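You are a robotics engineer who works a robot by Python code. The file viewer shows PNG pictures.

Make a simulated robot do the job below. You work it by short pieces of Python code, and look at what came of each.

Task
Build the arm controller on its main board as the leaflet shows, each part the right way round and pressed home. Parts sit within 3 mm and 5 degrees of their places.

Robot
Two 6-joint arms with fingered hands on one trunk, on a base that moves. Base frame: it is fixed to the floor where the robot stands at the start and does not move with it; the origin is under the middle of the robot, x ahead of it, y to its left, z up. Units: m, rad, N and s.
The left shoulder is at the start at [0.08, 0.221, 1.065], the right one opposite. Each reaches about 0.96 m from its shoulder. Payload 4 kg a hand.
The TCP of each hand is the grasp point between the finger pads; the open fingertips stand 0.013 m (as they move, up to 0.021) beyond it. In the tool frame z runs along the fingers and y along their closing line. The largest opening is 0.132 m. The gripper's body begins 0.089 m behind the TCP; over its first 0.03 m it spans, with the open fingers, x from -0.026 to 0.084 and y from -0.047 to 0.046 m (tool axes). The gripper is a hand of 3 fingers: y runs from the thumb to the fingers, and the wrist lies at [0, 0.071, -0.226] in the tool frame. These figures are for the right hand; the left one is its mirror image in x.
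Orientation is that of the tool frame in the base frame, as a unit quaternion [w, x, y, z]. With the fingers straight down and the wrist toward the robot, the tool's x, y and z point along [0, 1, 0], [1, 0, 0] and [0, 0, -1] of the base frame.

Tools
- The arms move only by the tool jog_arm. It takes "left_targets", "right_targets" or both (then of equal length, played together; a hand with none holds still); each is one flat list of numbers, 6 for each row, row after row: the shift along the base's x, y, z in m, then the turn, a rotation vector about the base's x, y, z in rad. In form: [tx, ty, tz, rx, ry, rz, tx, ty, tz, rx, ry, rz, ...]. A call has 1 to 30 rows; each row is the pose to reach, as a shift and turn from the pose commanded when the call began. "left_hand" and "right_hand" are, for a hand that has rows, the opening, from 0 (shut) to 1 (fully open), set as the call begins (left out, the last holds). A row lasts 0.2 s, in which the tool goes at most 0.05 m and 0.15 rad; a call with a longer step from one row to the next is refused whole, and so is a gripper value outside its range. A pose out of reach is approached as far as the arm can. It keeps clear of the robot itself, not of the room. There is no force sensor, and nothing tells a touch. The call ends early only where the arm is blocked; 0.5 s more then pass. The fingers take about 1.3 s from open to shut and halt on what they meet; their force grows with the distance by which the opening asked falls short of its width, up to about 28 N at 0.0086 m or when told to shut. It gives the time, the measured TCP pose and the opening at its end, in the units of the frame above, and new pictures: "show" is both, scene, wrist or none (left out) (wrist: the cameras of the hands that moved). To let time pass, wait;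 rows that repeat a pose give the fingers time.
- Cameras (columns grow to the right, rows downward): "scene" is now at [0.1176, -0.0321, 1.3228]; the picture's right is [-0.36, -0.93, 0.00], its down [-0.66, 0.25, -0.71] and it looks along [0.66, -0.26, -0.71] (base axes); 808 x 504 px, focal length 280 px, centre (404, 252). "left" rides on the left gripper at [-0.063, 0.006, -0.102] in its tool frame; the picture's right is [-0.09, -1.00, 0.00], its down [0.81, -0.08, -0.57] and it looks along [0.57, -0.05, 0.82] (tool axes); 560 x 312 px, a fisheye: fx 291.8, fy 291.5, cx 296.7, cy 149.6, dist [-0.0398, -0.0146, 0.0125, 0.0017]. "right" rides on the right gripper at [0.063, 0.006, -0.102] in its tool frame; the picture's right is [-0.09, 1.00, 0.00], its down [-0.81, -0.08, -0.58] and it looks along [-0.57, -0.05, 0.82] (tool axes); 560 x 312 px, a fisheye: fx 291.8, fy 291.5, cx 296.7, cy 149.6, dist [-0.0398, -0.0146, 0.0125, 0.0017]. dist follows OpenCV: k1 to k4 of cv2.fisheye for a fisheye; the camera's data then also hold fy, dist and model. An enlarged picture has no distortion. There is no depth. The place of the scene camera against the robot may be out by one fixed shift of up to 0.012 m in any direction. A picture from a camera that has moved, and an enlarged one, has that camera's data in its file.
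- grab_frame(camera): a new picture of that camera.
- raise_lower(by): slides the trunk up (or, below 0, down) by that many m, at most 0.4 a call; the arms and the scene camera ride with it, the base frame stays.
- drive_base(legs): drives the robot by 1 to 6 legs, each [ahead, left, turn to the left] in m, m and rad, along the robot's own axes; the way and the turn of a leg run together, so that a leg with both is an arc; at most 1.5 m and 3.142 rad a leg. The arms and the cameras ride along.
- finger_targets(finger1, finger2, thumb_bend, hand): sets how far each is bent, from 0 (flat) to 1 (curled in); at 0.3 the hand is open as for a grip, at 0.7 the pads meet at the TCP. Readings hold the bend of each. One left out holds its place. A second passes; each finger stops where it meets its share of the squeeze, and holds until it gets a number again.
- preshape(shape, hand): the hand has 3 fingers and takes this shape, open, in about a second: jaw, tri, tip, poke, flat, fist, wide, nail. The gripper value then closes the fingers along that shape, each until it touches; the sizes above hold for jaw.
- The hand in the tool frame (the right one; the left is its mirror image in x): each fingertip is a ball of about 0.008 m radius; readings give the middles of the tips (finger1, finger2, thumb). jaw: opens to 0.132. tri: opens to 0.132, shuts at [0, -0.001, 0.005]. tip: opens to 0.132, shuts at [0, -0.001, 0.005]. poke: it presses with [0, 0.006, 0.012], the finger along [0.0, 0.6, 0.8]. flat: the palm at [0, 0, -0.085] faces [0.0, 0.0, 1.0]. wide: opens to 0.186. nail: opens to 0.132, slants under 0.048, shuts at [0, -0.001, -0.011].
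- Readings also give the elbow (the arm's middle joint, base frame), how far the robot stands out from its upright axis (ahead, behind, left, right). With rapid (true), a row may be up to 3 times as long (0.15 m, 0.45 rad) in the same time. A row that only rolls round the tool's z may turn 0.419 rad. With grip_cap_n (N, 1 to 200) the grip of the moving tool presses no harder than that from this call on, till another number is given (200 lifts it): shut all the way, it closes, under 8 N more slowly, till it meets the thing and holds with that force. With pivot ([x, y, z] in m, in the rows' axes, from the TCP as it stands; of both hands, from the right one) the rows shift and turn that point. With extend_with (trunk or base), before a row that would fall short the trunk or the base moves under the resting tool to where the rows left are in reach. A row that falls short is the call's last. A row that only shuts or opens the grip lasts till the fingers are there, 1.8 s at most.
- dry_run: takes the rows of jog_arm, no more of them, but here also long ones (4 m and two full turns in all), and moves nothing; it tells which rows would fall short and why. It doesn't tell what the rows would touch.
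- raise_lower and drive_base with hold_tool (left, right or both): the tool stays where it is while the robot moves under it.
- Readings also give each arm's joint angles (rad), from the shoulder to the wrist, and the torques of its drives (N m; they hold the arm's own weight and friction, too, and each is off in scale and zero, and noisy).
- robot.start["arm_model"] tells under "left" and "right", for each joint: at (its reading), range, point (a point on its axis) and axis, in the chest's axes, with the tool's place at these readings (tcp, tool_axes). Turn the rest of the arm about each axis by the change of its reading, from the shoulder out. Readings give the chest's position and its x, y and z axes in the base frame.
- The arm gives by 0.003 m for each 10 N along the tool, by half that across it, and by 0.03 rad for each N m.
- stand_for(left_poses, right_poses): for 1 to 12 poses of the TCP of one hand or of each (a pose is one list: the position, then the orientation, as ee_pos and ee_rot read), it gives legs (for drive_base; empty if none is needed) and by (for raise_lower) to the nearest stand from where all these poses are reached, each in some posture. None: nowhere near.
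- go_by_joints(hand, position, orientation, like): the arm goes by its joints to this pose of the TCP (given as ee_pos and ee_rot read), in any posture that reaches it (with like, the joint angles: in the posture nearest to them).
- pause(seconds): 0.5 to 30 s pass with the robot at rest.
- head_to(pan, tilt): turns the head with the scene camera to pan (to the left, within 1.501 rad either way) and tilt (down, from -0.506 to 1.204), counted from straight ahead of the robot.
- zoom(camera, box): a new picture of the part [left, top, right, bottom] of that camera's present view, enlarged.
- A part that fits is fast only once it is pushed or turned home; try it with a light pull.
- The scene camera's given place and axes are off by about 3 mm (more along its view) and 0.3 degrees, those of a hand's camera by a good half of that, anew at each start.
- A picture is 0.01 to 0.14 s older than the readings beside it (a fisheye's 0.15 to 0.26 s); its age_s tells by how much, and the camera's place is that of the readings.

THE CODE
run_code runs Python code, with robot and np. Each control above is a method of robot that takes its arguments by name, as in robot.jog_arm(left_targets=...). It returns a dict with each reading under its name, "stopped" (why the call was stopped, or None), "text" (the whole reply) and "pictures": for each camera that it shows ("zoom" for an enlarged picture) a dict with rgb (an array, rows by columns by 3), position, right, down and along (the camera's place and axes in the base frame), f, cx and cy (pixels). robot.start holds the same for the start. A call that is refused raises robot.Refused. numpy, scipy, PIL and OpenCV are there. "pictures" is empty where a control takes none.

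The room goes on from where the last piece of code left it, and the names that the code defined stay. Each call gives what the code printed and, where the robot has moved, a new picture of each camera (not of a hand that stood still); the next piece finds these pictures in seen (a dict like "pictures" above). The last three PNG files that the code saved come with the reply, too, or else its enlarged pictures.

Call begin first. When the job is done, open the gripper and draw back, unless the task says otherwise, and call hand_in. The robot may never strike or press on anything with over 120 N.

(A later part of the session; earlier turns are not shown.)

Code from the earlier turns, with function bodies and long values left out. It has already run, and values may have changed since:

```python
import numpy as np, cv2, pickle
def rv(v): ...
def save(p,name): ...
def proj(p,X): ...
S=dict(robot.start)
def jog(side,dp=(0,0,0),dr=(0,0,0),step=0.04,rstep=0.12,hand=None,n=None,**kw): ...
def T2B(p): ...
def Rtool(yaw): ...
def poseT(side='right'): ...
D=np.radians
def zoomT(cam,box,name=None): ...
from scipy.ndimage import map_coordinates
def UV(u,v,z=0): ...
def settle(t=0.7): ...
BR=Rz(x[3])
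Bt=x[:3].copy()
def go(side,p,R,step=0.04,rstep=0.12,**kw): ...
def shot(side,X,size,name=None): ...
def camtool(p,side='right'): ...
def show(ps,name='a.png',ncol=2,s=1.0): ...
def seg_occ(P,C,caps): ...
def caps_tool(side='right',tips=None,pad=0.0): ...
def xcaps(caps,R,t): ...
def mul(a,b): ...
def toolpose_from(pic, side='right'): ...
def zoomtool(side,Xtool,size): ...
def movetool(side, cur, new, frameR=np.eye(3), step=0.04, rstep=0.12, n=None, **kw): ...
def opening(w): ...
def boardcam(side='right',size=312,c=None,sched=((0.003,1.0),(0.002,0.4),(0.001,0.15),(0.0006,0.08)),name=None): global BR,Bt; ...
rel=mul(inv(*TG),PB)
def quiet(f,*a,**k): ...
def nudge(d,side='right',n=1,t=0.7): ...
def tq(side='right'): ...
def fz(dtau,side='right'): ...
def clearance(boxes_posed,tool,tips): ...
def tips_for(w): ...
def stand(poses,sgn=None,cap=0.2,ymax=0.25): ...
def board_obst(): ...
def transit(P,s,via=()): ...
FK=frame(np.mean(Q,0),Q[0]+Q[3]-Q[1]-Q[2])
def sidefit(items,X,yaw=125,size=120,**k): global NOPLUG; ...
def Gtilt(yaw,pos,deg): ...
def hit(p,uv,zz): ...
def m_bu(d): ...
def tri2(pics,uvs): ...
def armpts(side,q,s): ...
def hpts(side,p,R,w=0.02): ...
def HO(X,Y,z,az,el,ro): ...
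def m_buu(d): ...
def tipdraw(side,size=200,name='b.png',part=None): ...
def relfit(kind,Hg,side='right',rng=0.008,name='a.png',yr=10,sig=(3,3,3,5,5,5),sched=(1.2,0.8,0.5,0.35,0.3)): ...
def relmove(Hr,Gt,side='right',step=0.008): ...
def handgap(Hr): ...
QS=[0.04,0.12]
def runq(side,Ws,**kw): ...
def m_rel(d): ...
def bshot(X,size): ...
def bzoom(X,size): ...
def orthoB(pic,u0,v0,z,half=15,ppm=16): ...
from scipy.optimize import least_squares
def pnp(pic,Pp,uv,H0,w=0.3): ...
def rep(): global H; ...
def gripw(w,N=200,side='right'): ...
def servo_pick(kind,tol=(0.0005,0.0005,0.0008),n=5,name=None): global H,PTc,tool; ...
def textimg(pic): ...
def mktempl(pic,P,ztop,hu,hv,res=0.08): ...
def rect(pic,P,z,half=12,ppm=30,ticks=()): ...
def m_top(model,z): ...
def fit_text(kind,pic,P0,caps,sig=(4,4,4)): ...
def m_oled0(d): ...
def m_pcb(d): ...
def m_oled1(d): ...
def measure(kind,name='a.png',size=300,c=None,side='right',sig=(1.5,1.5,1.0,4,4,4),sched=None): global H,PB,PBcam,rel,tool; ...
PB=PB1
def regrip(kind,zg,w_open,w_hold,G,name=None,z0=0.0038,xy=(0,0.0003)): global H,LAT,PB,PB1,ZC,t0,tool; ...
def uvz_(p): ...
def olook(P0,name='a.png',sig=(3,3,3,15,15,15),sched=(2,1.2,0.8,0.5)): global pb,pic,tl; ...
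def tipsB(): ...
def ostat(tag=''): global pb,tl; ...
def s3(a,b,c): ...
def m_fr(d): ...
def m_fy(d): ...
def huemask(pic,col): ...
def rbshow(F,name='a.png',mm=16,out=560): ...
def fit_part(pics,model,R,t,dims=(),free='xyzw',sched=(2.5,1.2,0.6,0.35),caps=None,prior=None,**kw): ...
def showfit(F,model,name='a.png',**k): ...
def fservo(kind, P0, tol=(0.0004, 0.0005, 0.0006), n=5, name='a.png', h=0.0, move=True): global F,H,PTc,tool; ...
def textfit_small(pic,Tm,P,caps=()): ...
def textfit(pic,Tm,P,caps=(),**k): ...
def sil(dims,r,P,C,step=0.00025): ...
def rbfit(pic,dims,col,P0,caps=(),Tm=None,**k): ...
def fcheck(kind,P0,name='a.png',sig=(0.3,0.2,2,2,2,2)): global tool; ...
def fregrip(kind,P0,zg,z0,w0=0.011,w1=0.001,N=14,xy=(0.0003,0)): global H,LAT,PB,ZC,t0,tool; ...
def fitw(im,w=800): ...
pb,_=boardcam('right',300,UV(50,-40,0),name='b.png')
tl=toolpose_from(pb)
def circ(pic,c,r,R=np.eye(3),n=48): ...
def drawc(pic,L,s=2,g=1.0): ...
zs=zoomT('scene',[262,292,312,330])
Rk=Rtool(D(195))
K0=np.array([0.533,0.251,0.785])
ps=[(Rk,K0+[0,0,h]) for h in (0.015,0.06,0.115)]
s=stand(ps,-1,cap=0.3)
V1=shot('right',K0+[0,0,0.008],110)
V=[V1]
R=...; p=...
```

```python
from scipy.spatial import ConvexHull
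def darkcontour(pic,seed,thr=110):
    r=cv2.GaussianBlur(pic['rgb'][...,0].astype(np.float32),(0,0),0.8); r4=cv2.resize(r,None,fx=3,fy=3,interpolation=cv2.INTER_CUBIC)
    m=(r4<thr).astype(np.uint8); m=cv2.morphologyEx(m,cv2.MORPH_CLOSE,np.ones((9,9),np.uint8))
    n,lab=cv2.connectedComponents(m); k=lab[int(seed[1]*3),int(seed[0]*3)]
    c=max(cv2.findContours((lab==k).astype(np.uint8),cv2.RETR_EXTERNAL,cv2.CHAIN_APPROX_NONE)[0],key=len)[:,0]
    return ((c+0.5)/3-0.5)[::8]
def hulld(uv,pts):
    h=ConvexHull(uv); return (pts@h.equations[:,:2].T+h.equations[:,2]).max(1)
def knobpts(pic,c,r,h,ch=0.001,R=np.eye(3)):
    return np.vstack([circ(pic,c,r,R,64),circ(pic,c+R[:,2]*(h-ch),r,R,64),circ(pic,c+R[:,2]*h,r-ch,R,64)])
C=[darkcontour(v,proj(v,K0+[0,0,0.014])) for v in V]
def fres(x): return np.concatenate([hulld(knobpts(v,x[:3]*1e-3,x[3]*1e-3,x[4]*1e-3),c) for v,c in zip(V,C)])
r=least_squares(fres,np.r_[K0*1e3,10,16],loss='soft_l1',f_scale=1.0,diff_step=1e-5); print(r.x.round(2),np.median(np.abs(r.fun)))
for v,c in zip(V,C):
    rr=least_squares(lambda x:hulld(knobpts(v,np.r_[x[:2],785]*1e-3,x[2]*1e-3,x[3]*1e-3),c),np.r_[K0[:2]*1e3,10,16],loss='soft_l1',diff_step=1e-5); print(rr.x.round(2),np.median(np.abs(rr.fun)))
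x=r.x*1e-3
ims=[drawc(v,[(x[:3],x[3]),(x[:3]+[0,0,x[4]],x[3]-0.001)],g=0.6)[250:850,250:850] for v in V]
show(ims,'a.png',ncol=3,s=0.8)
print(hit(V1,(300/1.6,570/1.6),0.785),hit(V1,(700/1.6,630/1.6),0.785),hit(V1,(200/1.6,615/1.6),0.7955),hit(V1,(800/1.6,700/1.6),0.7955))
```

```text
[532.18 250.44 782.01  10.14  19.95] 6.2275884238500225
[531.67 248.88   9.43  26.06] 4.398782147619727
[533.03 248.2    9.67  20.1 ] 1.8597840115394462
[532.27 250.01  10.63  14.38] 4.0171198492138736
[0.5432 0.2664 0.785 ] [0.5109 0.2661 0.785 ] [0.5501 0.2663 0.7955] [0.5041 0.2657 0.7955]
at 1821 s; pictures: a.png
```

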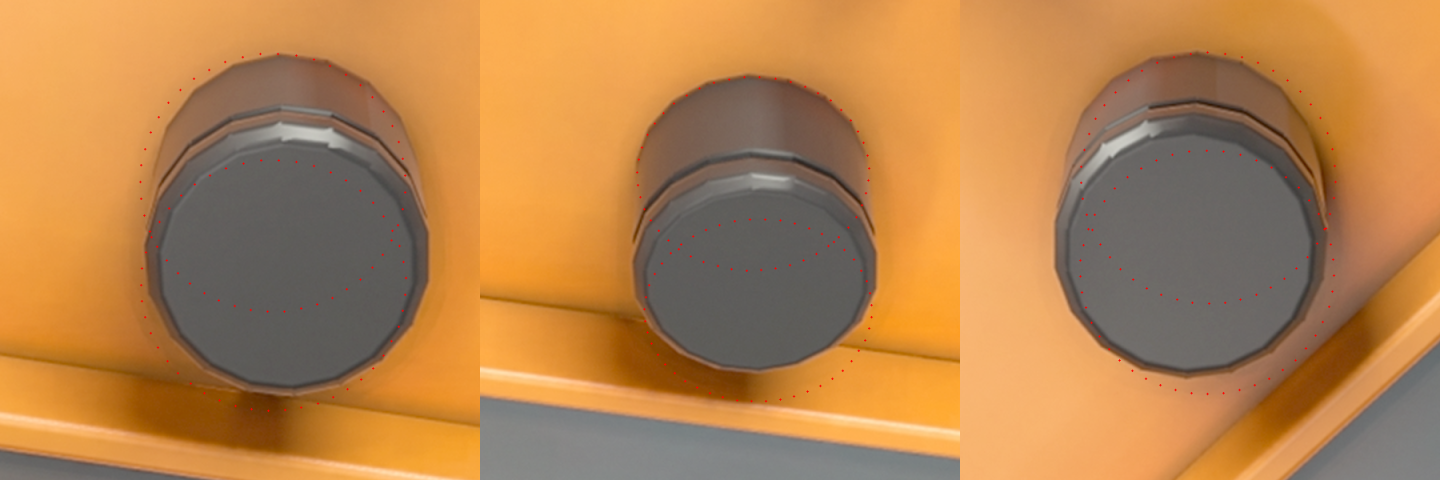

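```python
def gradimg(pic,s=1.0,g=0.5):
    im=cv2.GaussianBlur((255*(pic['rgb'].astype(np.float32)/255)**g).astype(np.float32),(0,0),s); return im
def circ_edges(pic,im,P,circs,rng,caps=(),n=64):
    # circs: (r,z,mode) mode: 'all','near','far' ; returns list of (point in part frame, normal uv, measured uv, strength)
    R,t=P; Cp=R.T@(pic['position']-t); out=[]; a=np.linspace(0,2*np.pi,n,endpoint=False); e=np.stack([np.cos(a),np.sin(a),0*a],1)
    for ci,c in enumerate(circs):
        r_,z_,mode=c[:3]; off=np.array(c[3]+(0,)) if len(c)>3 else np.zeros(3)
        Q=e*r_+[0,0,z_]+off; v=Cp-Q; v/=np.linalg.norm(v,axis=1)[:,None]; f=(v*e).sum(1)/np.linalg.norm(v[:,:2],axis=1)
        k={'all':f>-2,'near':f>0.08,'far':f<0.0}[mode]
        W=Q@R.T+t
        if len(caps): k=k&~seg_occ(W,pic['position'],caps)
        uv=proj(pic,W); tg=proj(pic,(Q+1e-4*np.stack([-e[:,1],e[:,0],0*a],1))@R.T+t)-uv; tg/=np.linalg.norm(tg,axis=1)[:,None]; nr=np.stack([tg[:,1],-tg[:,0]],1)
        ppm=pic['f']/np.linalg.norm(pic['position']-t)*1e-3; m=max(3,int(rng*ppm*2)); s_=np.arange(-m,m+1)*0.5
        for i in np.where(k)[0]:
            pr=0
            for w_ in (-2,0,2):
                q=uv[i]+s_[:,None]*nr[i]+w_*tg[i]
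                pr=pr+np.stack([map_coordinates(im[...,c_],[q[:,1],q[:,0]],order=1,mode='nearest') for c_ in range(3)],1)/3
            g=np.linalg.norm(np.gradient(pr,axis=0),axis=1)*2; gw=np.sqrt(g)*(1-0.35*(s_/s_[-1])**2); j=gw.argmax()
            if 0<j<len(g)-1 and g[j]>1.2 and g[j]>=max(g[j-1],g[j+1]):
                d=0.5*(g[j-1]-g[j+1])/(g[j-1]-2*g[j]+g[j+1]-1e-9); out.append((ci,a[i],nr[i],uv[i]+(s_[j]+0.5*d)*nr[i],g[j],ppm))
    return out
def cfit(pics,model,P,dims,free='xyzab',fd=(),sched=(1.5,0.8,0.5,0.35),caps=None,sig=(3,3,3,5,5,5)):
    ims=[gradimg(p) for p in pics]; dims=np.array(dims,float); P0=P; idx=['xyzabw'.index(c) for c in free]; fd=list(fd); x=np.zeros(len(idx)+len(fd))
    def unpack(x):
        y=np.zeros(6); y[idx]=x[:len(idx)]; d=dims.copy(); d[fd]+=x[len(idx):]
        return (P0[0]@rv(np.radians(y[3:])),P0[1]+P0[0]@y[:3]*1e-3),d,y
    for rng in sched:
        Pc,d,_=unpack(x); E=[circ_edges(p,im,Pc,model(d),rng,caps[i] if caps else ()) for i,(p,im) in enumerate(zip(pics,ims))]
        def f(x):
            Pc,d,y=unpack(x); cs=model(d); rs=[]
            for p,e in zip(pics,E):
                if not e: continue
                Q=np.array([np.array([cs[q[0]][0]*np.cos(q[1]),cs[q[0]][0]*np.sin(q[1]),cs[q[0]][1]])+(np.array(cs[q[0]][3]+(0,)) if len(cs[q[0]])>3 else 0) for q in e]); uv=proj(p,Q@Pc[0].T+Pc[1])
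                rs.append(((uv-np.array([q[3] for q in e]))*np.array([q[2] for q in e])).sum(1)/e[0][5])
            return np.r_[np.concatenate(rs),0.1*y/np.array(sig)]
        r=least_squares(f,x,loss='cauchy',f_scale=max(0.1,rng*0.2),diff_step=None,x_scale=1.0); x=r.x
    Pc,d,y=unpack(x); res=r.fun[:-6]; cov=np.linalg.pinv(r.jac.T@r.jac)*0.1**2
    return dict(R=Pc[0],t=Pc[1],dims=d,E=E,pics=pics,stat=(len(res),int((np.abs(res)<0.15).sum()),round(float(np.median(np.abs(res))),3)),sd=np.sqrt(np.diag(cov)),circs=model(d))
def cshow(F,name='a.png',mm=18,out=480,g=0.55):
    ims=[]
    for p,e in zip(F['pics'],F['E']):
        c=proj(p,F['t']+F['R'][:,2]*np.mean([k[1] for k in F['circs']])); h=p['f']/np.linalg.norm(p['position']-F['t'])*mm*1e-3; s=out/(2*h)
        M=np.array([[s,0,out/2-s*c[0]],[0,s,out/2-s*c[1]]]); im=cv2.warpAffine((255*(p['rgb']/255.)**g).astype(np.uint8),M,(out,out),flags=cv2.INTER_CUBIC)
        for k in F['circs']:
            for q in circ(p,F['t']+F['R']@(np.array([0,0,k[1]])+(np.array(k[3]+(0,)) if len(k)>3 else 0)),k[0],F['R']): cv2.circle(im,tuple(np.round(M@np.r_[q,1]).astype(int).tolist()),1,(255,0,0),-1)
        for q in e: cv2.circle(im,tuple(np.round(M@np.r_[q[3],1]).astype(int).tolist()),1,(0,255,255),-1)
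        ims.append(im)
    show(ims,name,ncol=min(3,len(ims)))
def m_knob(d): return [(d[0]*1e-3,0,'near'),(d[0]*1e-3,(d[1]-d[2])*1e-3,'far'),((d[0]-d[3])*1e-3,d[1]*1e-3,'all')]
for v,tp in zip(V,[(492/1.6,466/1.6),((686-448)/0.8,238/0.8),((1111-896)/0.8,224/0.8)]):
    print([hit(v,tp,z).round(4) for z in (0.799,0.801)])
Fs=[]
for v,tp in zip(V,[(492/1.6,466/1.6),((686-448)/0.8,238/0.8),((1111-896)/0.8,224/0.8)]):
    F=cfit([v],m_knob,(np.eye(3),hit(v,tp,0.800)-[0,0,0.015]),[10,15,1,1],free='xy',fd=(0,1,3),sched=(1.0,0.6,0.4,0.3)); print(F['t'],F['dims'].round(2),F['stat']); Fs.append(F)
F=cfit(V,m_knob,(np.eye(3),np.mean([f['t'] for f in Fs],0)),np.mean([f['dims'] for f in Fs],0),free='xyz',fd=(0,1,3),sched=(0.8,0.6,0.4)); print(F['t'],F['dims'].round(2),F['stat']); cshow(F)
```

```text
[array([0.5309, 0.2497, 0.799 ]), array([0.5311, 0.2489, 0.801 ])]
[array([0.5325, 0.249 , 0.799 ]), array([0.5328, 0.2476, 0.801 ])]
[array([0.5324, 0.2489, 0.799 ]), array([0.5318, 0.2484, 0.801 ])]
[0.5312 0.2487 0.785 ] [ 9.47 17.05  1.    0.55] (47, 47, 0.028)
[0.5328 0.2483 0.785 ] [ 9.84 15.84  1.    0.81] (75, 70, 0.033)
[0.5324 0.2489 0.785 ] [10.01 14.91  1.    1.1 ] (63, 63, 0.027)
[0.5323 0.2488 0.7849] [ 9.93 15.51  1.    0.89] (142, 129, 0.058)
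at 1821 s; pictures: a.png
```

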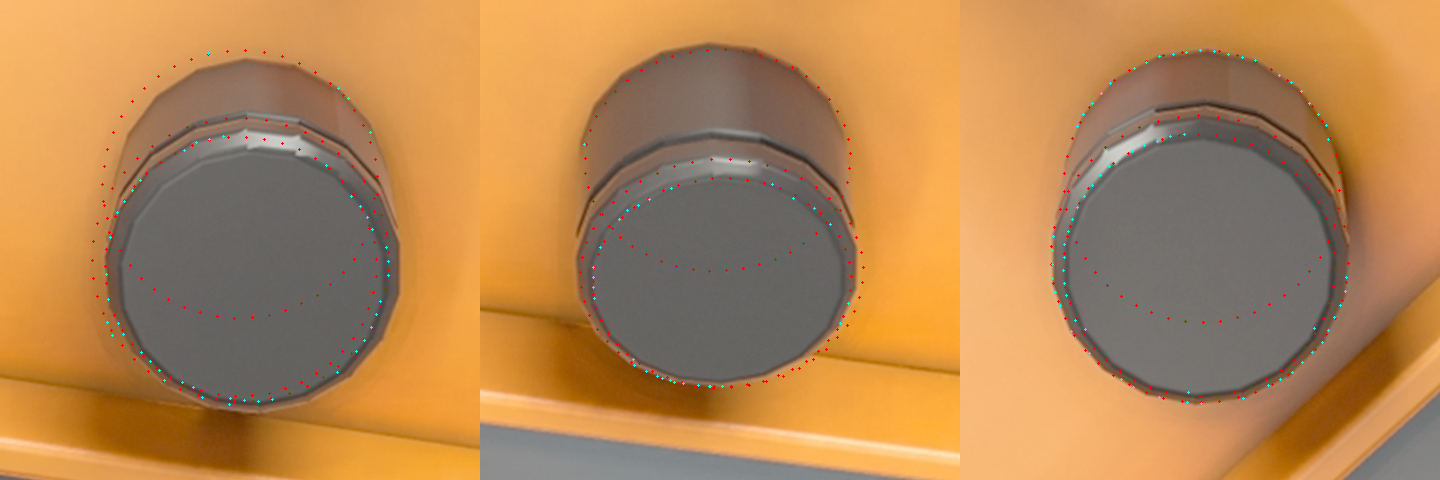

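```python
DK=[9.9,15,1,1.05]
for v,f in zip(V,Fs):
    F=cfit([v],m_knob,(np.eye(3),f['t']),DK,free='xyz',sched=(0.8,0.5,0.3)); print(F['t'],F['stat'],F['sd'].round(2))
KT=np.array([0.5322,0.2487,0.785]); Rk=Rtool(D(200))
HK=np.array([0,0.0025,0.0152])   # knob bottom centre in the tool frame at the grip
def klook(KT,name='a.png',sz=0.5):
    p,R=poseT(); pic=zoomtool('right',R.T@(KT+[0,0,0.008]-p),110); tool=toolpose_from(pic); caps=xcaps(caps_tool(pad=0.0008),*tool)
    F=cfit([pic],m_knob,(np.eye(3),KT),DK,free='xyz',sched=(1.5,0.8,0.5,0.3),caps=[caps],sig=(3,3,sz,1,1,1))
    if name: cshow(F,name,out=600)
    h=tool[0].T@(F['t']-tool[1]); print('knob',F['t'],F['stat'],'in tool',(h*1e3).round(2)); return F['t'],tool,h
jog('right',hand=opening(0.025),grip_cap_n=200)
go('right',KT-Rk@HK+[0,0,0.028],Rk,step=0.015); settle()
KTc,tool,h=klook(KT); print(S['right_fingertips'])
```

```text
[0.5314 0.2491 0.7857] (64, 63, 0.04) [0.03 0.08 0.21]
[0.5332 0.2468 0.7879] (63, 60, 0.04) [0.04 0.21 0.29]
[0.5321 0.2486 0.7861] (61, 60, 0.027) [0.06 0.06 0.22]
knob [0.5325 0.2472 0.7894] (20, 20, 0.038) in tool [ 3.66  3.5  40.72]
[[0.0119, 0.0202, 0.0048], [-0.0122, 0.0208, 0.005], [0.0, -0.0203, 0.0041]]
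at 1825 s; pictures: scene, right, a.png
```

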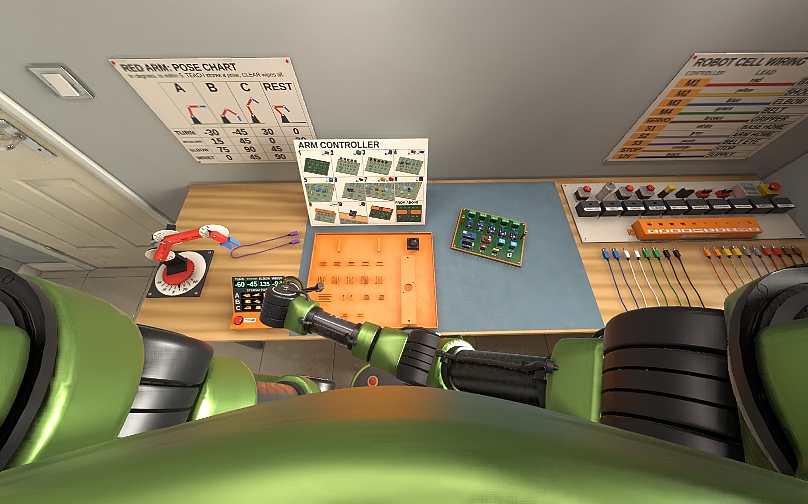

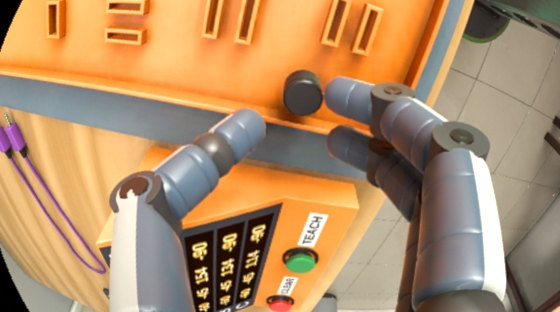

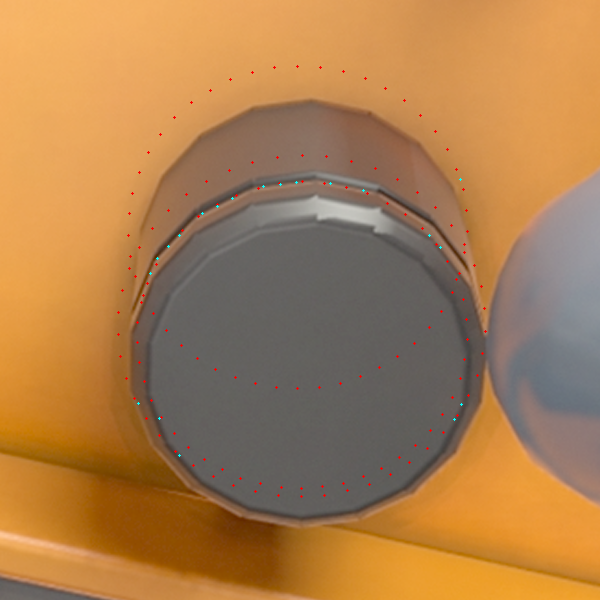

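```python
def ccoarse(pic,model,P,dims,rng=0.003,caps=(),step=0.0002,wts=None):
    im=gradimg(pic,1.5); gx=cv2.Sobel(im,cv2.CV_32F,1,0)/8; gy=cv2.Sobel(im,cv2.CV_32F,0,1)/8
    R,t=P; Cp=R.T@(pic['position']-t); a=np.linspace(0,2*np.pi,64,endpoint=False); e=np.stack([np.cos(a),np.sin(a),0*a],1); Ws=[];Ns=[]
    for c in model(dims):
        Q=e*c[0]+[0,0,c[1]]+(np.array(c[3]+(0,)) if len(c)>3 else 0); v=Cp-Q; f=(v*e).sum(1)/np.linalg.norm(v[:,:2],axis=1); k={'all':f>-2,'near':f>0.08,'far':f<0.0}[c[2]]; W=Q@R.T+t
        if len(caps): k=k&~seg_occ(W,pic['position'],caps)
        tg=proj(pic,(Q+1e-4*np.stack([-e[:,1],e[:,0],0*a],1))@R.T+t)-proj(pic,W); tg/=np.linalg.norm(tg,axis=1)[:,None]
        Ws.append(W[k]); Ns.append(np.stack([tg[:,1],-tg[:,0]],1)[k])
    W=np.vstack(Ws); N=np.vstack(Ns); g=np.arange(-rng,rng+1e-9,step); sh=np.stack(np.meshgrid(g,g,[0]),-1).reshape(-1,3)@R.T
    uv=proj(pic,W[None]+sh[:,None]).astype(np.float32); X=cv2.remap(gx,uv[...,0],uv[...,1],cv2.INTER_LINEAR); Y=cv2.remap(gy,uv[...,0],uv[...,1],cv2.INTER_LINEAR)
    sc=np.sqrt(np.linalg.norm(X*N[None,:,0,None]+Y*N[None,:,1,None],axis=2)).mean(1); return R,t+sh[sc.argmax()]
def klook(KT,name='a.png',sz=0.5):
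    p,R=poseT(); pic=zoomtool('right',R.T@(KT+[0,0,0.008]-p),110); tool=toolpose_from(pic); caps=xcaps(caps_tool(pad=0.0008),*tool)
    P=ccoarse(pic,m_knob,(np.eye(3),KT),DK,0.004,caps)
    F=cfit([pic],m_knob,P,DK,free='xyz',sched=(0.5,0.4,0.3),caps=[caps],sig=(3,3,sz,1,1,1))
    if name: cshow(F,name,out=600)
    h=tool[0].T@(F['t']-tool[1]); print('knob',F['t'],F['stat'],'in tool',(h*1e3).round(2)); return F['t'],tool,h
KTc,tool,h=klook(KT)
```

```text
knob [0.5313 0.2499 0.7869] (69, 69, 0.044) in tool [ 0.72  3.66 43.22]
at 1825 s; pictures: a.png
```

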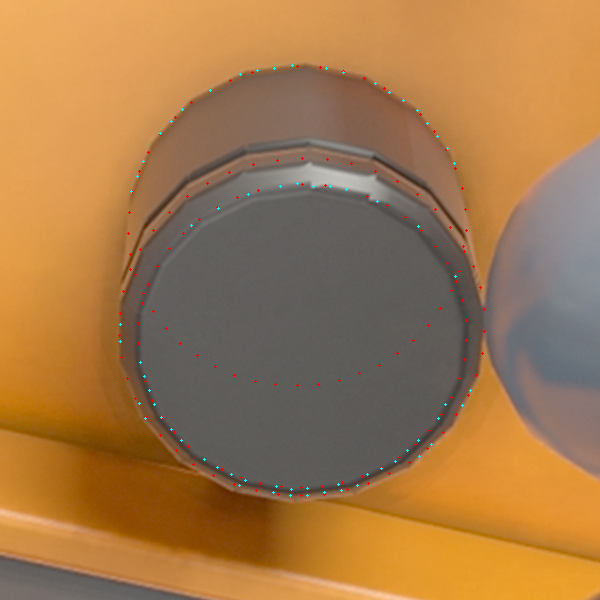

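```python
def kstep(up):
    global KTc,tool,h
    d=tool[0]@(h-HK)+[0,0,up]; jog('right',T2B(d),step=0.006); settle(); KTc,tool,h=klook(KTc)
kstep(0.012); kstep(0.004); t0=tq(); print(poseT()[0])
```

```text
knob [0.5314 0.2464 0.7873] (75, 73, 0.042) in tool [ 0.64  1.96 25.33]
knob [0.5323 0.2485 0.7875] (76, 75, 0.036) in tool [ 0.39  2.63 19.54]
[0.5339 0.2483 0.806 ]
at 1828 s; pictures: scene, right, a.png
```

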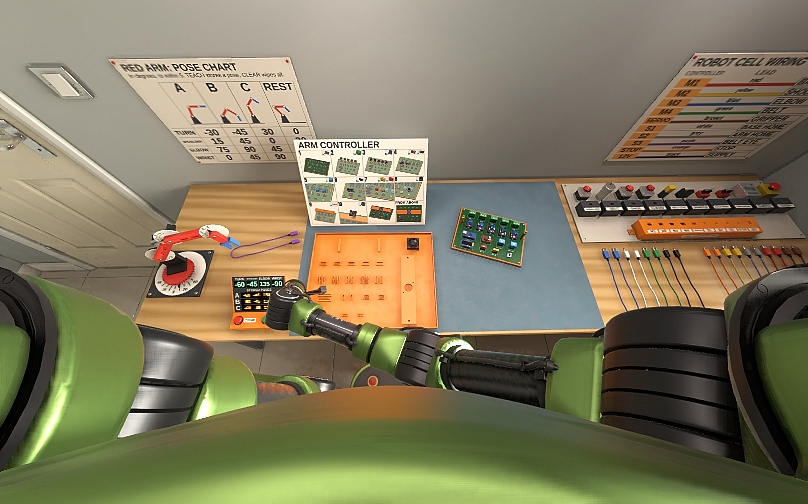

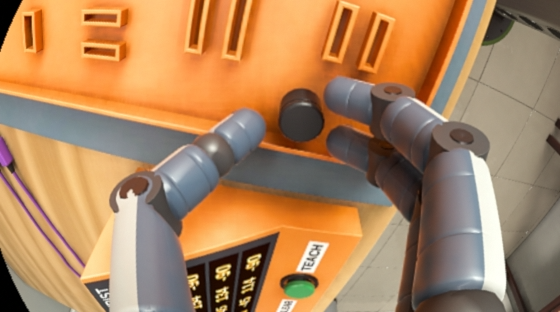

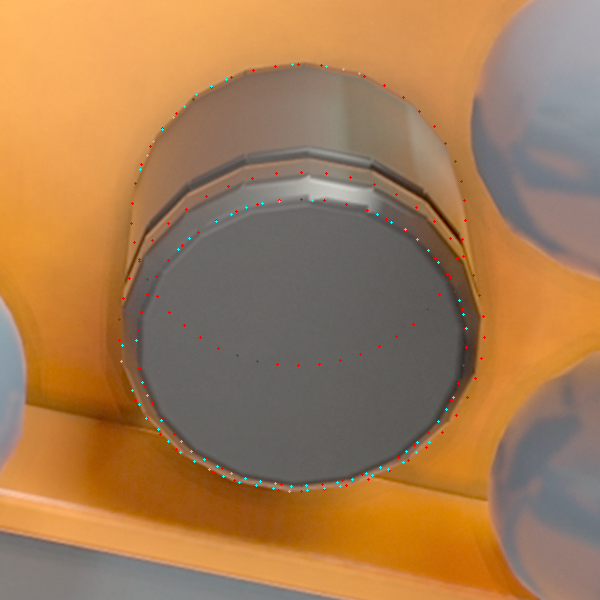

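```python
jog('right',T2B(np.array([0,0,-0.0048])),step=0.003); settle(); KTc,tool,h=klook(KTc,None); print(fz(tq()-t0),poseT()[0])
gripw(0.014,N=8); KTc,tool,h=klook(KTc,None)
gripw(0.008,N=18); KTc,tool,h=klook(KTc,None); print(fz(tq()-t0))
H=(tool[0].T,h)
def khand(name='a.png',sig=(1.5,1.5,1.0,4,4,4),rng=0.002):
    global H,FK
    pic=camtool(zoomtool('right',H[1]+H[0][:,2]*0.008,100)); caps=caps_tool(pad=0.0005)
    P=ccoarse(pic,m_knob,H,DK,rng,caps)
    F=cfit([pic],m_knob,P,DK,free='xyzab',sched=(0.6,0.4,0.3),caps=[caps],sig=sig); H=(F['R'],F['t']); FK=F
    if name: cshow(F,name,out=600)
    print('in hand',(H[1]*1e3).round(2),'axis',np.degrees(H[0][:2,2]).round(1),F['stat'],'sd',F['sd'].round(2),'w %.1f'%(S['right_grip_width']*1e3))
khand(None)
jog('right',[0,0,0.006],step=0.003); settle(1.0); khand()
```

```text
knob [0.5311 0.2477 0.7879] (82, 81, 0.032) in tool [ 0.34  2.25 14.01]
[-0.2  0.  -0.3] [0.5337 0.2482 0.8004]
asked 14.0 reads 14.8 [[11.3, 14.9, 5.4], [-12.1, 14.4, 5.3], [0.9, -14.6, 4.0]]
knob [0.5308 0.2476 0.7881] (52, 51, 0.04) in tool [ 0.32  2.59 13.64]
asked 8.0 reads 12.5 [[12.0, 12.4, 5.6], [-11.6, 12.8, 5.5], [0.0, -12.4, 3.3]]
knob [0.53   0.2476 0.7882] (37, 37, 0.047) in tool [ 0.07  3.34 13.61]
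[ 0.3 -0.3 -0.3]
in hand [-0.29  2.15 13.29] axis [2.  5.1] (63, 61, 0.049) sd [0.06 0.14 0.18 0.41 0.31] w 12.5
in hand [-0.38  2.18 13.85] axis [1.8 5.1] (62, 56, 0.04) sd [0.07 0.11 0.17 0.32 0.32] w 13.2
at 1835 s; pictures: scene, right, a.png
```

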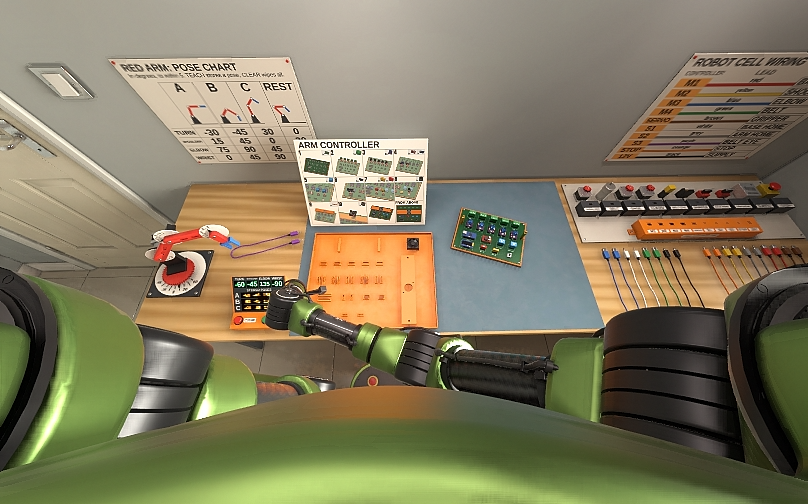

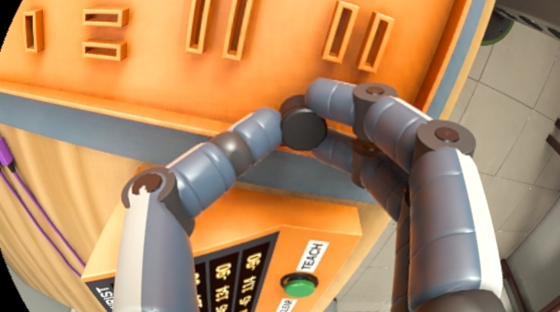

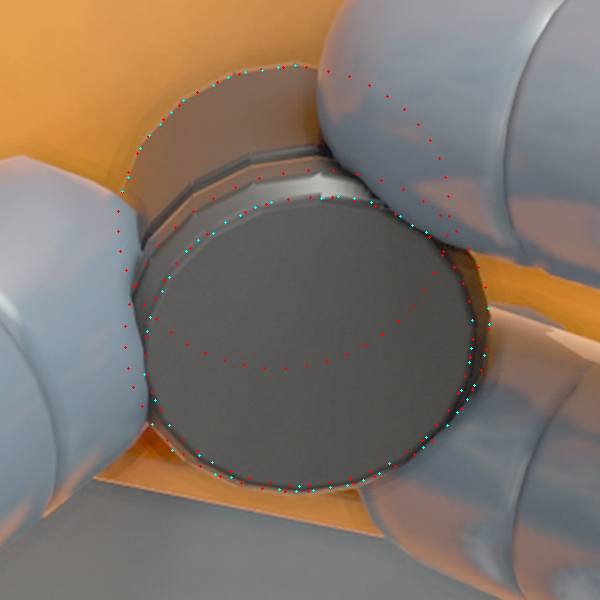

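```python
settle(3); khand(None)
jog('right',[0,0,0.03],step=0.01); settle(2); khand(None)
def ktool(yaw,h,target=(76,-66)):
    # tool pose in the board frame that stands the knob upright with its bottom at height h (mm)
    R0=Rtool(D(yaw)); ax=R0@H[0][:,2]; w=np.cross(ax,[0,0,1]); R=rv(w/np.linalg.norm(w)*np.arcsin(np.linalg.norm(w)))@R0
    return R,UV(*target,h)-R@H[1]
for yw in (180,160,140,120,100,90):
    print(yw,[clearance(board_obst(),ktool(yw,7),tp) for tp in (S['right_fingertips'],tips_for(0.024))])
```

```text
in hand [-0.21  1.42 12.93] axis [2.3 5. ] (63, 60, 0.065) sd [0.11 0.16 0.21 0.4  0.48] w 12.8
in hand [-0.09  1.63 12.84] axis [2.2 4.2] (52, 49, 0.032) sd [0.12 0.16 0.19 0.44 0.52] w 12.7
180 [(np.float64(-5.1), 'relay80', 6), (np.float64(-8.3), 'relay80', 6)]
160 [(np.float64(-4.1), 'relay80', 6), (np.float64(-8.3), 'relay80', 6)]
140 [(np.float64(0.9), 'relay80', 7), (np.float64(-0.3), 'relay80', 6)]
120 [(np.float64(5.9), 'board', 3), (np.float64(4.5), 'fusey26', 3)]
100 [(np.float64(5.9), 'board', 3), (np.float64(5.7), 'board', 6)]
90 [(np.float64(5.9), 'board', 3), (np.float64(5.7), 'board', 6)]
at 1841 s; pictures: scene, right, 3146_zoom.png, 3149_zoom.png
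```

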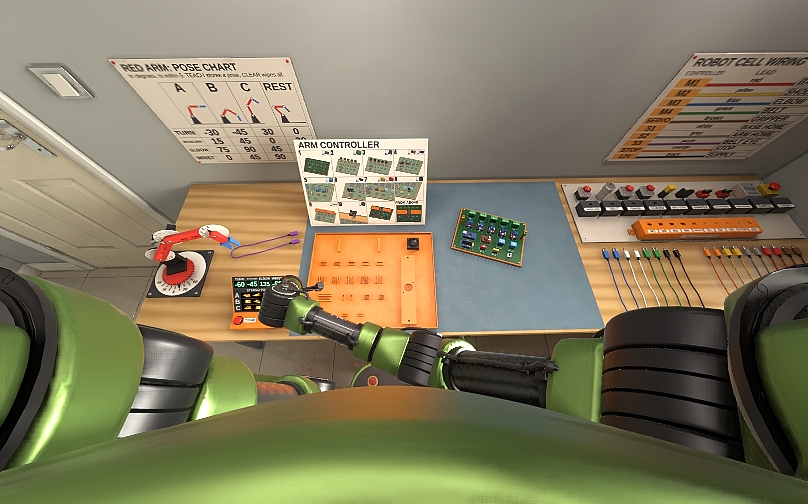

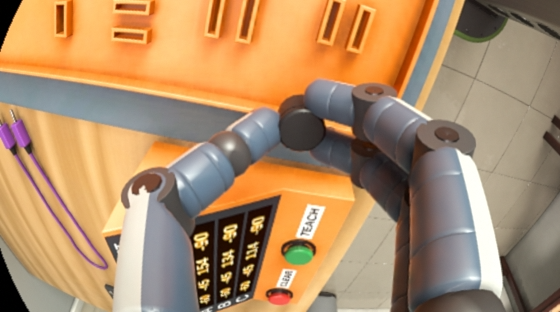

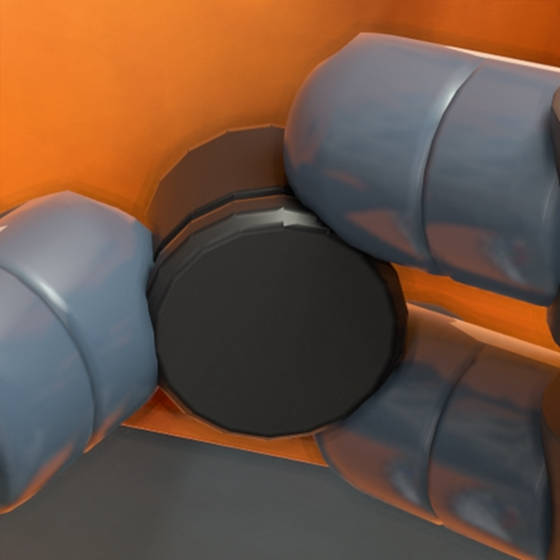

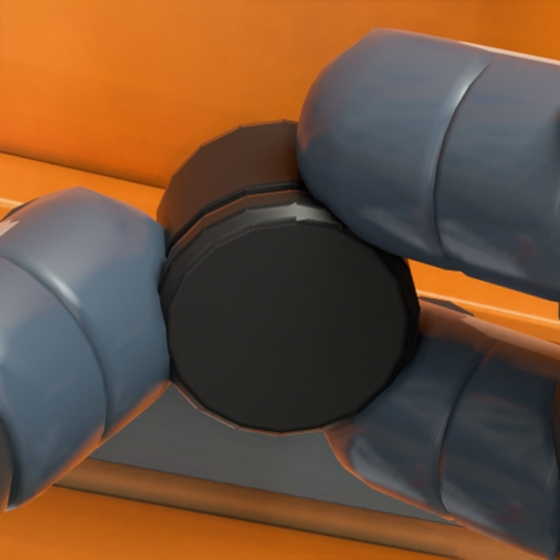

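```python
KY=108
p,R=poseT(); go('right',[p[0],p[1],0.90],R,step=0.02)
ps=[mul((BR,Bt),ktool(KY,k)) for k in (7,45,90)]
s=stand(ps,-1,cap=0.35); print(s)
QS[:]=[0.025,0.08]
transit(ps[-1],s[1:]); settle(); khand(None)
Tt=mul((BR,Bt),ktool(KY,45)); go('right',Tt[1],Tt[0],step=0.015); settle()
def kmeas(name='a.png',c=UV(50,-30,0)):
    global pb,tool,tl,PB,rel
    pb,_=quiet(boardcam,'right',300,c); tool=tl=toolpose_from(pb); khand(name); PB=mul(tool,H); ax=PB[0][:,2]
    rel=(PB[0],PB[1]-UV(76,-66,0)); print('  knob bottom (v,-u,z)',(rel[1]*1e3).round(2),'tilt',np.degrees(ax[:2]).round(1),'tool',(tool[1]*1e3).round(1),'F',fz(tq()-t0))
t0=tq(); kmeas()
```

```text
[ 0.3989  0.2    -0.04    1.46  ]
path arm 0 0.013
in hand [ 0.37  2.04 12.86] axis [-0.1  2.8] (61, 57, 0.04) sd [0.07 0.13 0.18 0.32 0.37] w 12.7
in hand [-0.25  1.95 13.82] axis [-0.6  3.3] (64, 63, 0.04) sd [0.06 0.13 0.17 0.27 0.28] w 12.7
  knob bottom (v,-u,z) [ 0.65  1.85 44.73] tilt [ 0.1 -0.1] tool [-64.8 -76.9  58.4] F [0. 0. 0.]
at 1852 s; pictures: scene, right, left, a.png
```

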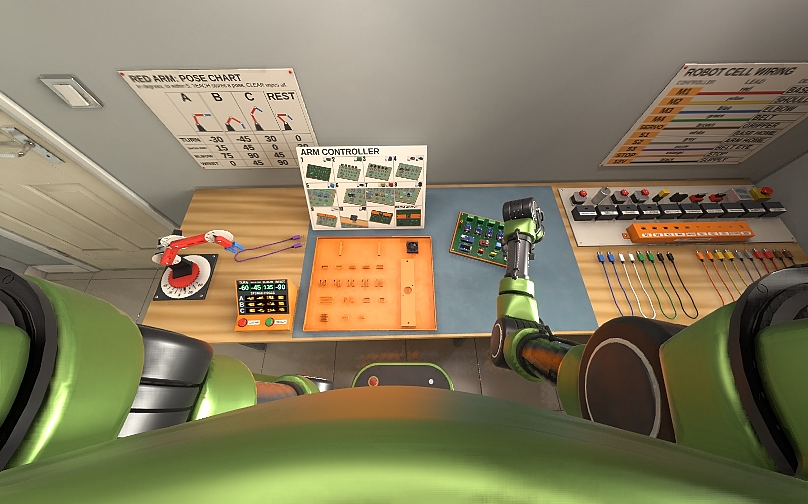

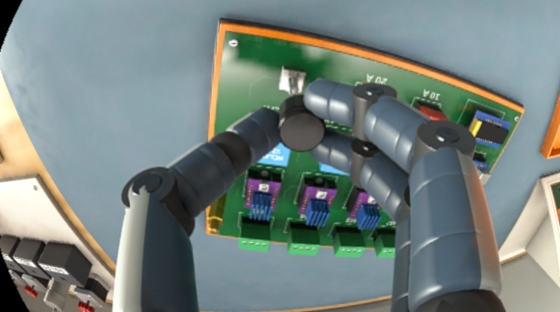

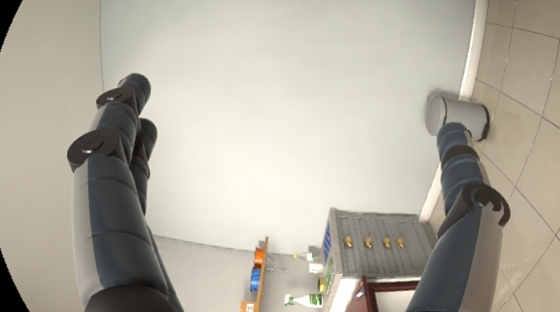

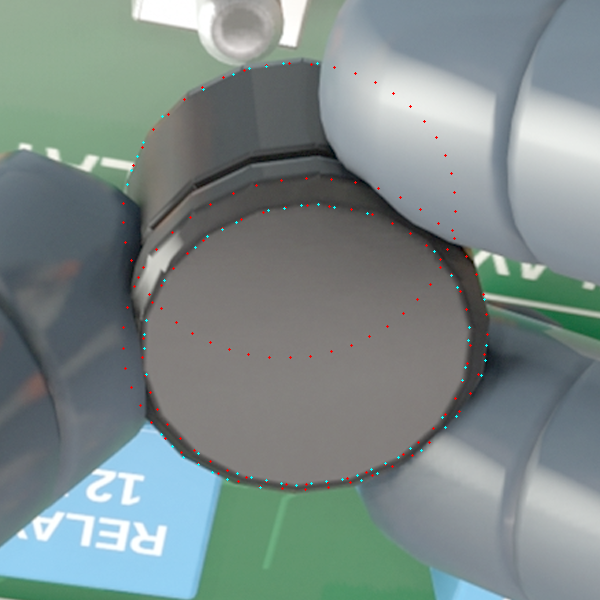

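```python
E2=bzoom(UV(76,-66,12),70)
print(proj(E2,UV(76,-66,19.5)))
def kalign(hh,n=3,tol=0.3):
    for it in range(n):
        R=tool[0]; ax=PB[0][:,2]; w=np.cross(ax,[0,0,1])*(0.7 if np.degrees(np.linalg.norm(ax[:2]))>0.8 else 0); Rn=rv(w)@R
        movetool('right',tool,(Rn,UV(76,-66,hh)-Rn@H[1]),BR,step=0.008); settle(); kmeas(None)
        if np.linalg.norm(rel[1][:2])<tol*1e-3 and abs(rel[1][2]*1e3-hh)<1: break
kalign(26,2)
save(drawc(E2,[(UV(76,-66,7),0.003),(UV(76,-66,19),0.003),(UV(76,-66,20),0.002)])[200:900,200:900],'a.png')
cshow(FK,'b.png',mm=26,out=600)
```

```text
[285.0265 331.6717]
in hand [-0.19  1.96 13.81] axis [-0.7  3.5] (66, 62, 0.036) sd [0.07 0.13 0.16 0.28 0.27] w 12.7
  knob bottom (v,-u,z) [-0.32 -0.31 26.24] tilt [0.1 0.2] tool [-65.8 -79.   39.9] F [-0.9  1.3  1.1]
in hand [-0.22  1.94 13.84] axis [-0.6  3.6] (68, 64, 0.037) sd [0.06 0.12 0.16 0.24 0.25] w 12.7
  knob bottom (v,-u,z) [-0.52 -0.17 25.57] tilt [0.  0.3] tool [-66.  -78.9  39.3] F [-0.5  1.2  1. ]
at 1855 s; pictures: scene, right, a.png, b.png
```

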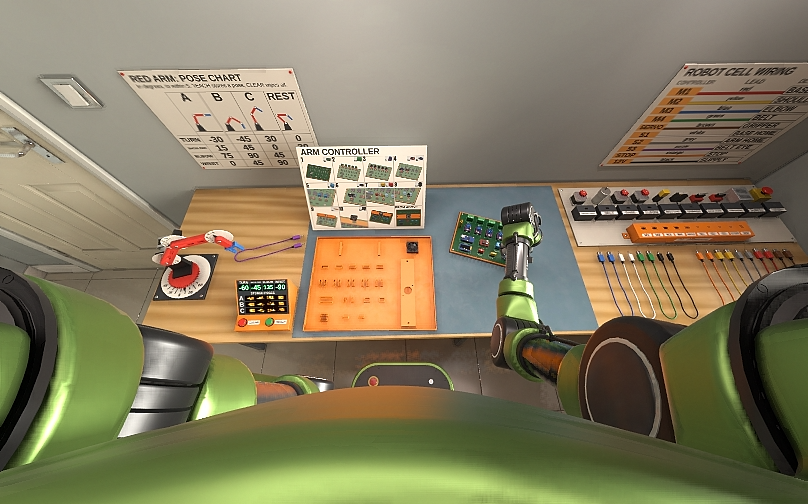

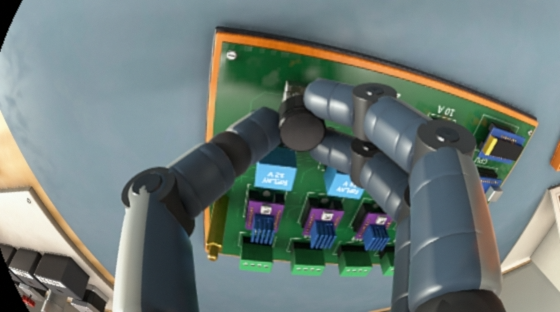

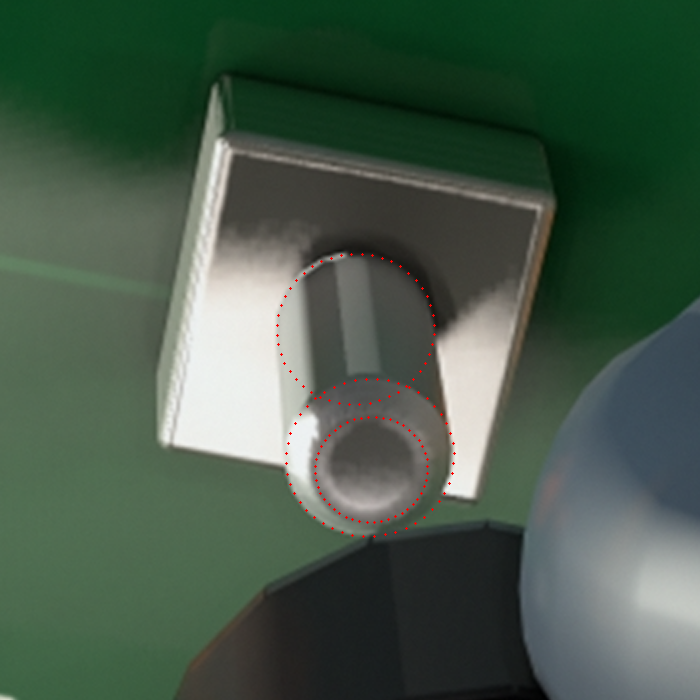

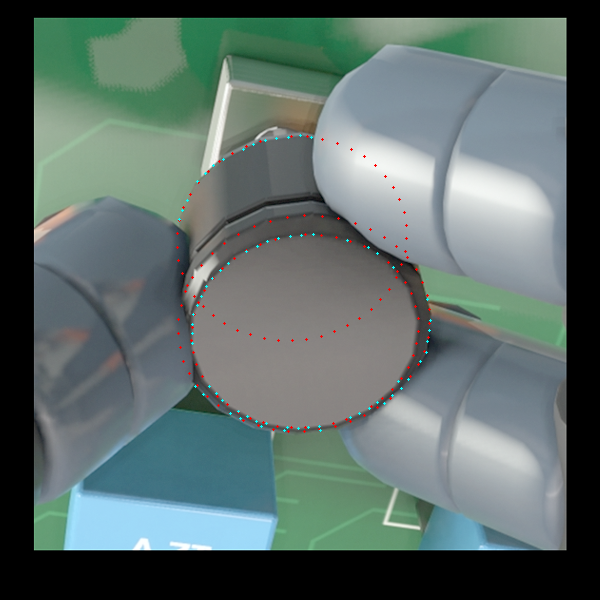

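```python
kalign(22,3,0.3); t0=tq(); ZC=rel[1][2]*1e3
for d in (2,2,2):
    nudge((0,0,-d),n=2); ZC-=d; print('cmd %.1f'%ZC); kmeas(None)
    if rel[1][2]*1e3-ZC>2.5: break
cshow(FK,'a.png',mm=26,out=600)
```

```text
in hand [ 0.25  2.08 13.39] axis [-1.4  3.2] (59, 58, 0.039) sd [0.06 0.16 0.19 0.32 0.28] w 12.7
  knob bottom (v,-u,z) [-0.22  0.18 22.4 ] tilt [0.9 0.1] tool [-65.2 -78.5  35.6] F [-0.8  1.3  0.7]
cmd 20.4
in hand [ 0.3   2.05 13.24] axis [-1.3  3.4] (59, 58, 0.032) sd [0.06 0.12 0.17 0.27 0.24] w 12.7
  knob bottom (v,-u,z) [-0.76  0.27 20.25] tilt [0.7 0.3] tool [-65.7 -78.4  33.4] F [-0.8 -1.1  1.8]
cmd 18.4
in hand [ 0.24  2.06 13.32] axis [-1.3  3. ] (55, 55, 0.037) sd [0.08 0.14 0.18 0.32 0.32] w 12.5
  knob bottom (v,-u,z) [-0.8   0.19 18.54] tilt [ 0.8 -0.1] tool [-65.8 -78.5  31.7] F [ 0.2 -1.6  0.7]
cmd 16.4
in hand [-0.1   1.9  13.48] axis [0.5 3.9] (61, 61, 0.035) sd [0.05 0.12 0.16 0.27 0.24] w 12.6
  knob bottom (v,-u,z) [-0.49  0.17 16.87] tilt [-1.1  0.2] tool [-65.9 -78.5  30.2] F [ 0.6 -1.1 -0.3]
at 1860 s; pictures: scene, right, a.png
```

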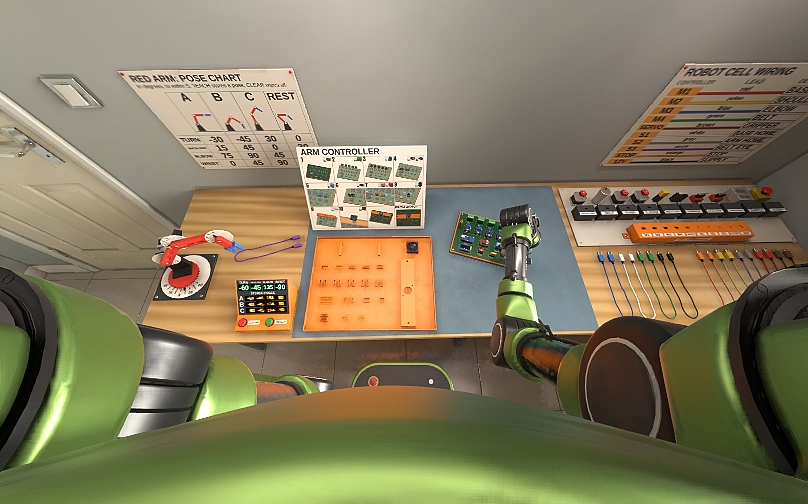

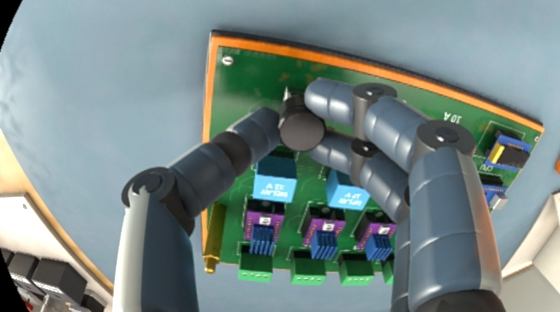

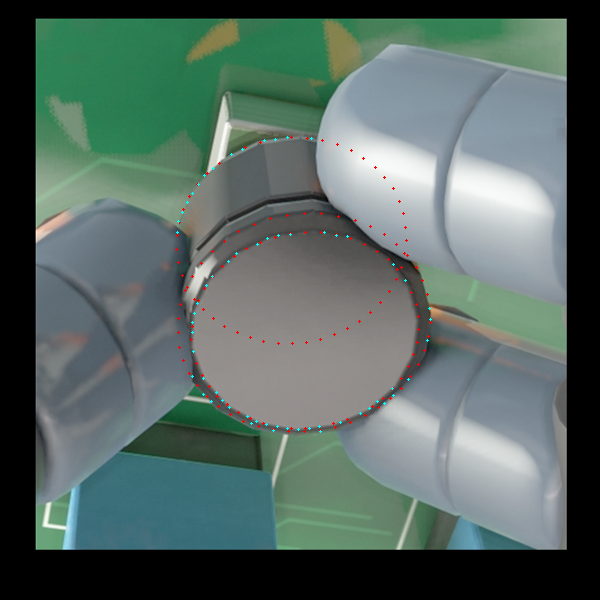

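```python
nudge((0.6,-0.1,0))
for d in (2,2,2,2,2,2):
    nudge((0,0,-d),n=2); ZC-=d; print('cmd %.1f'%ZC); kmeas(None)
    if rel[1][2]*1e3-ZC>5 or np.degrees(np.abs(PB[0][:2,2]).max())>4: break
cshow(FK,'a.png',mm=26,out=600)
```

```text
cmd 14.4
in hand [ 0.13  1.78 13.69] axis [-1.3  4.1] (60, 59, 0.025) sd [0.07 0.14 0.18 0.26 0.27] w 12.6
  knob bottom (v,-u,z) [ 0.18  0.1  14.16] tilt [0.6 1. ] tool [-65.  -78.4  27.7] F [-2.1 -1.6  0.9]
cmd 12.4
in hand [ 0.46  1.9  13.29] axis [-2.2  3.7] (61, 60, 0.036) sd [0.07 0.15 0.18 0.34 0.25] w 12.6
  knob bottom (v,-u,z) [ 0.01  0.05 12.63] tilt [1.5 0.9] tool [-64.8 -78.4  25.8] F [-1.9 -1.5  1.6]
cmd 10.4
in hand [ 0.37  1.89 13.21] axis [-1.8  3.8] (55, 55, 0.031) sd [0.07 0.22 0.23 0.39 0.27] w 12.6
  knob bottom (v,-u,z) [-0.09  0.02 11.17] tilt [1.1 0.9] tool [-65.  -78.4  24.2] F [-1.2 -1.   1.1]
cmd 8.4
in hand [ 0.84  2.1  12.77] axis [-2.9  3.4] (63, 63, 0.035) sd [0.06 0.14 0.17 0.29 0.25] w 12.6
  knob bottom (v,-u,z) [-0.51  0.02  9.21] tilt [2.2 0.7] tool [-64.9 -78.5  21.8] F [-0.6 -0.6  1.5]
cmd 6.4
in hand [ 0.87  2.27 12.37] axis [-3.   3.3] (62, 61, 0.048) sd [0.08 0.14 0.17 0.31 0.32] w 12.9
  knob bottom (v,-u,z) [-0.64 -0.15  9.14] tilt [2.4 0.8] tool [-65.  -78.8  21.4] F [-1.6 -2.3  2.7]
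cmd 4.4
in hand [ 0.93  2.45 11.79] axis [-3.   3.4] (57, 55, 0.039) sd [0.06 0.15 0.18 0.32 0.31] w 12.8
  knob bottom (v,-u,z) [-0.66 -0.18  9.28] tilt [2.3 0.8] tool [-64.9 -78.9  20.9] F [-2.8 -0.3  6.9]
at 1870 s; pictures: scene, right, a.png
```

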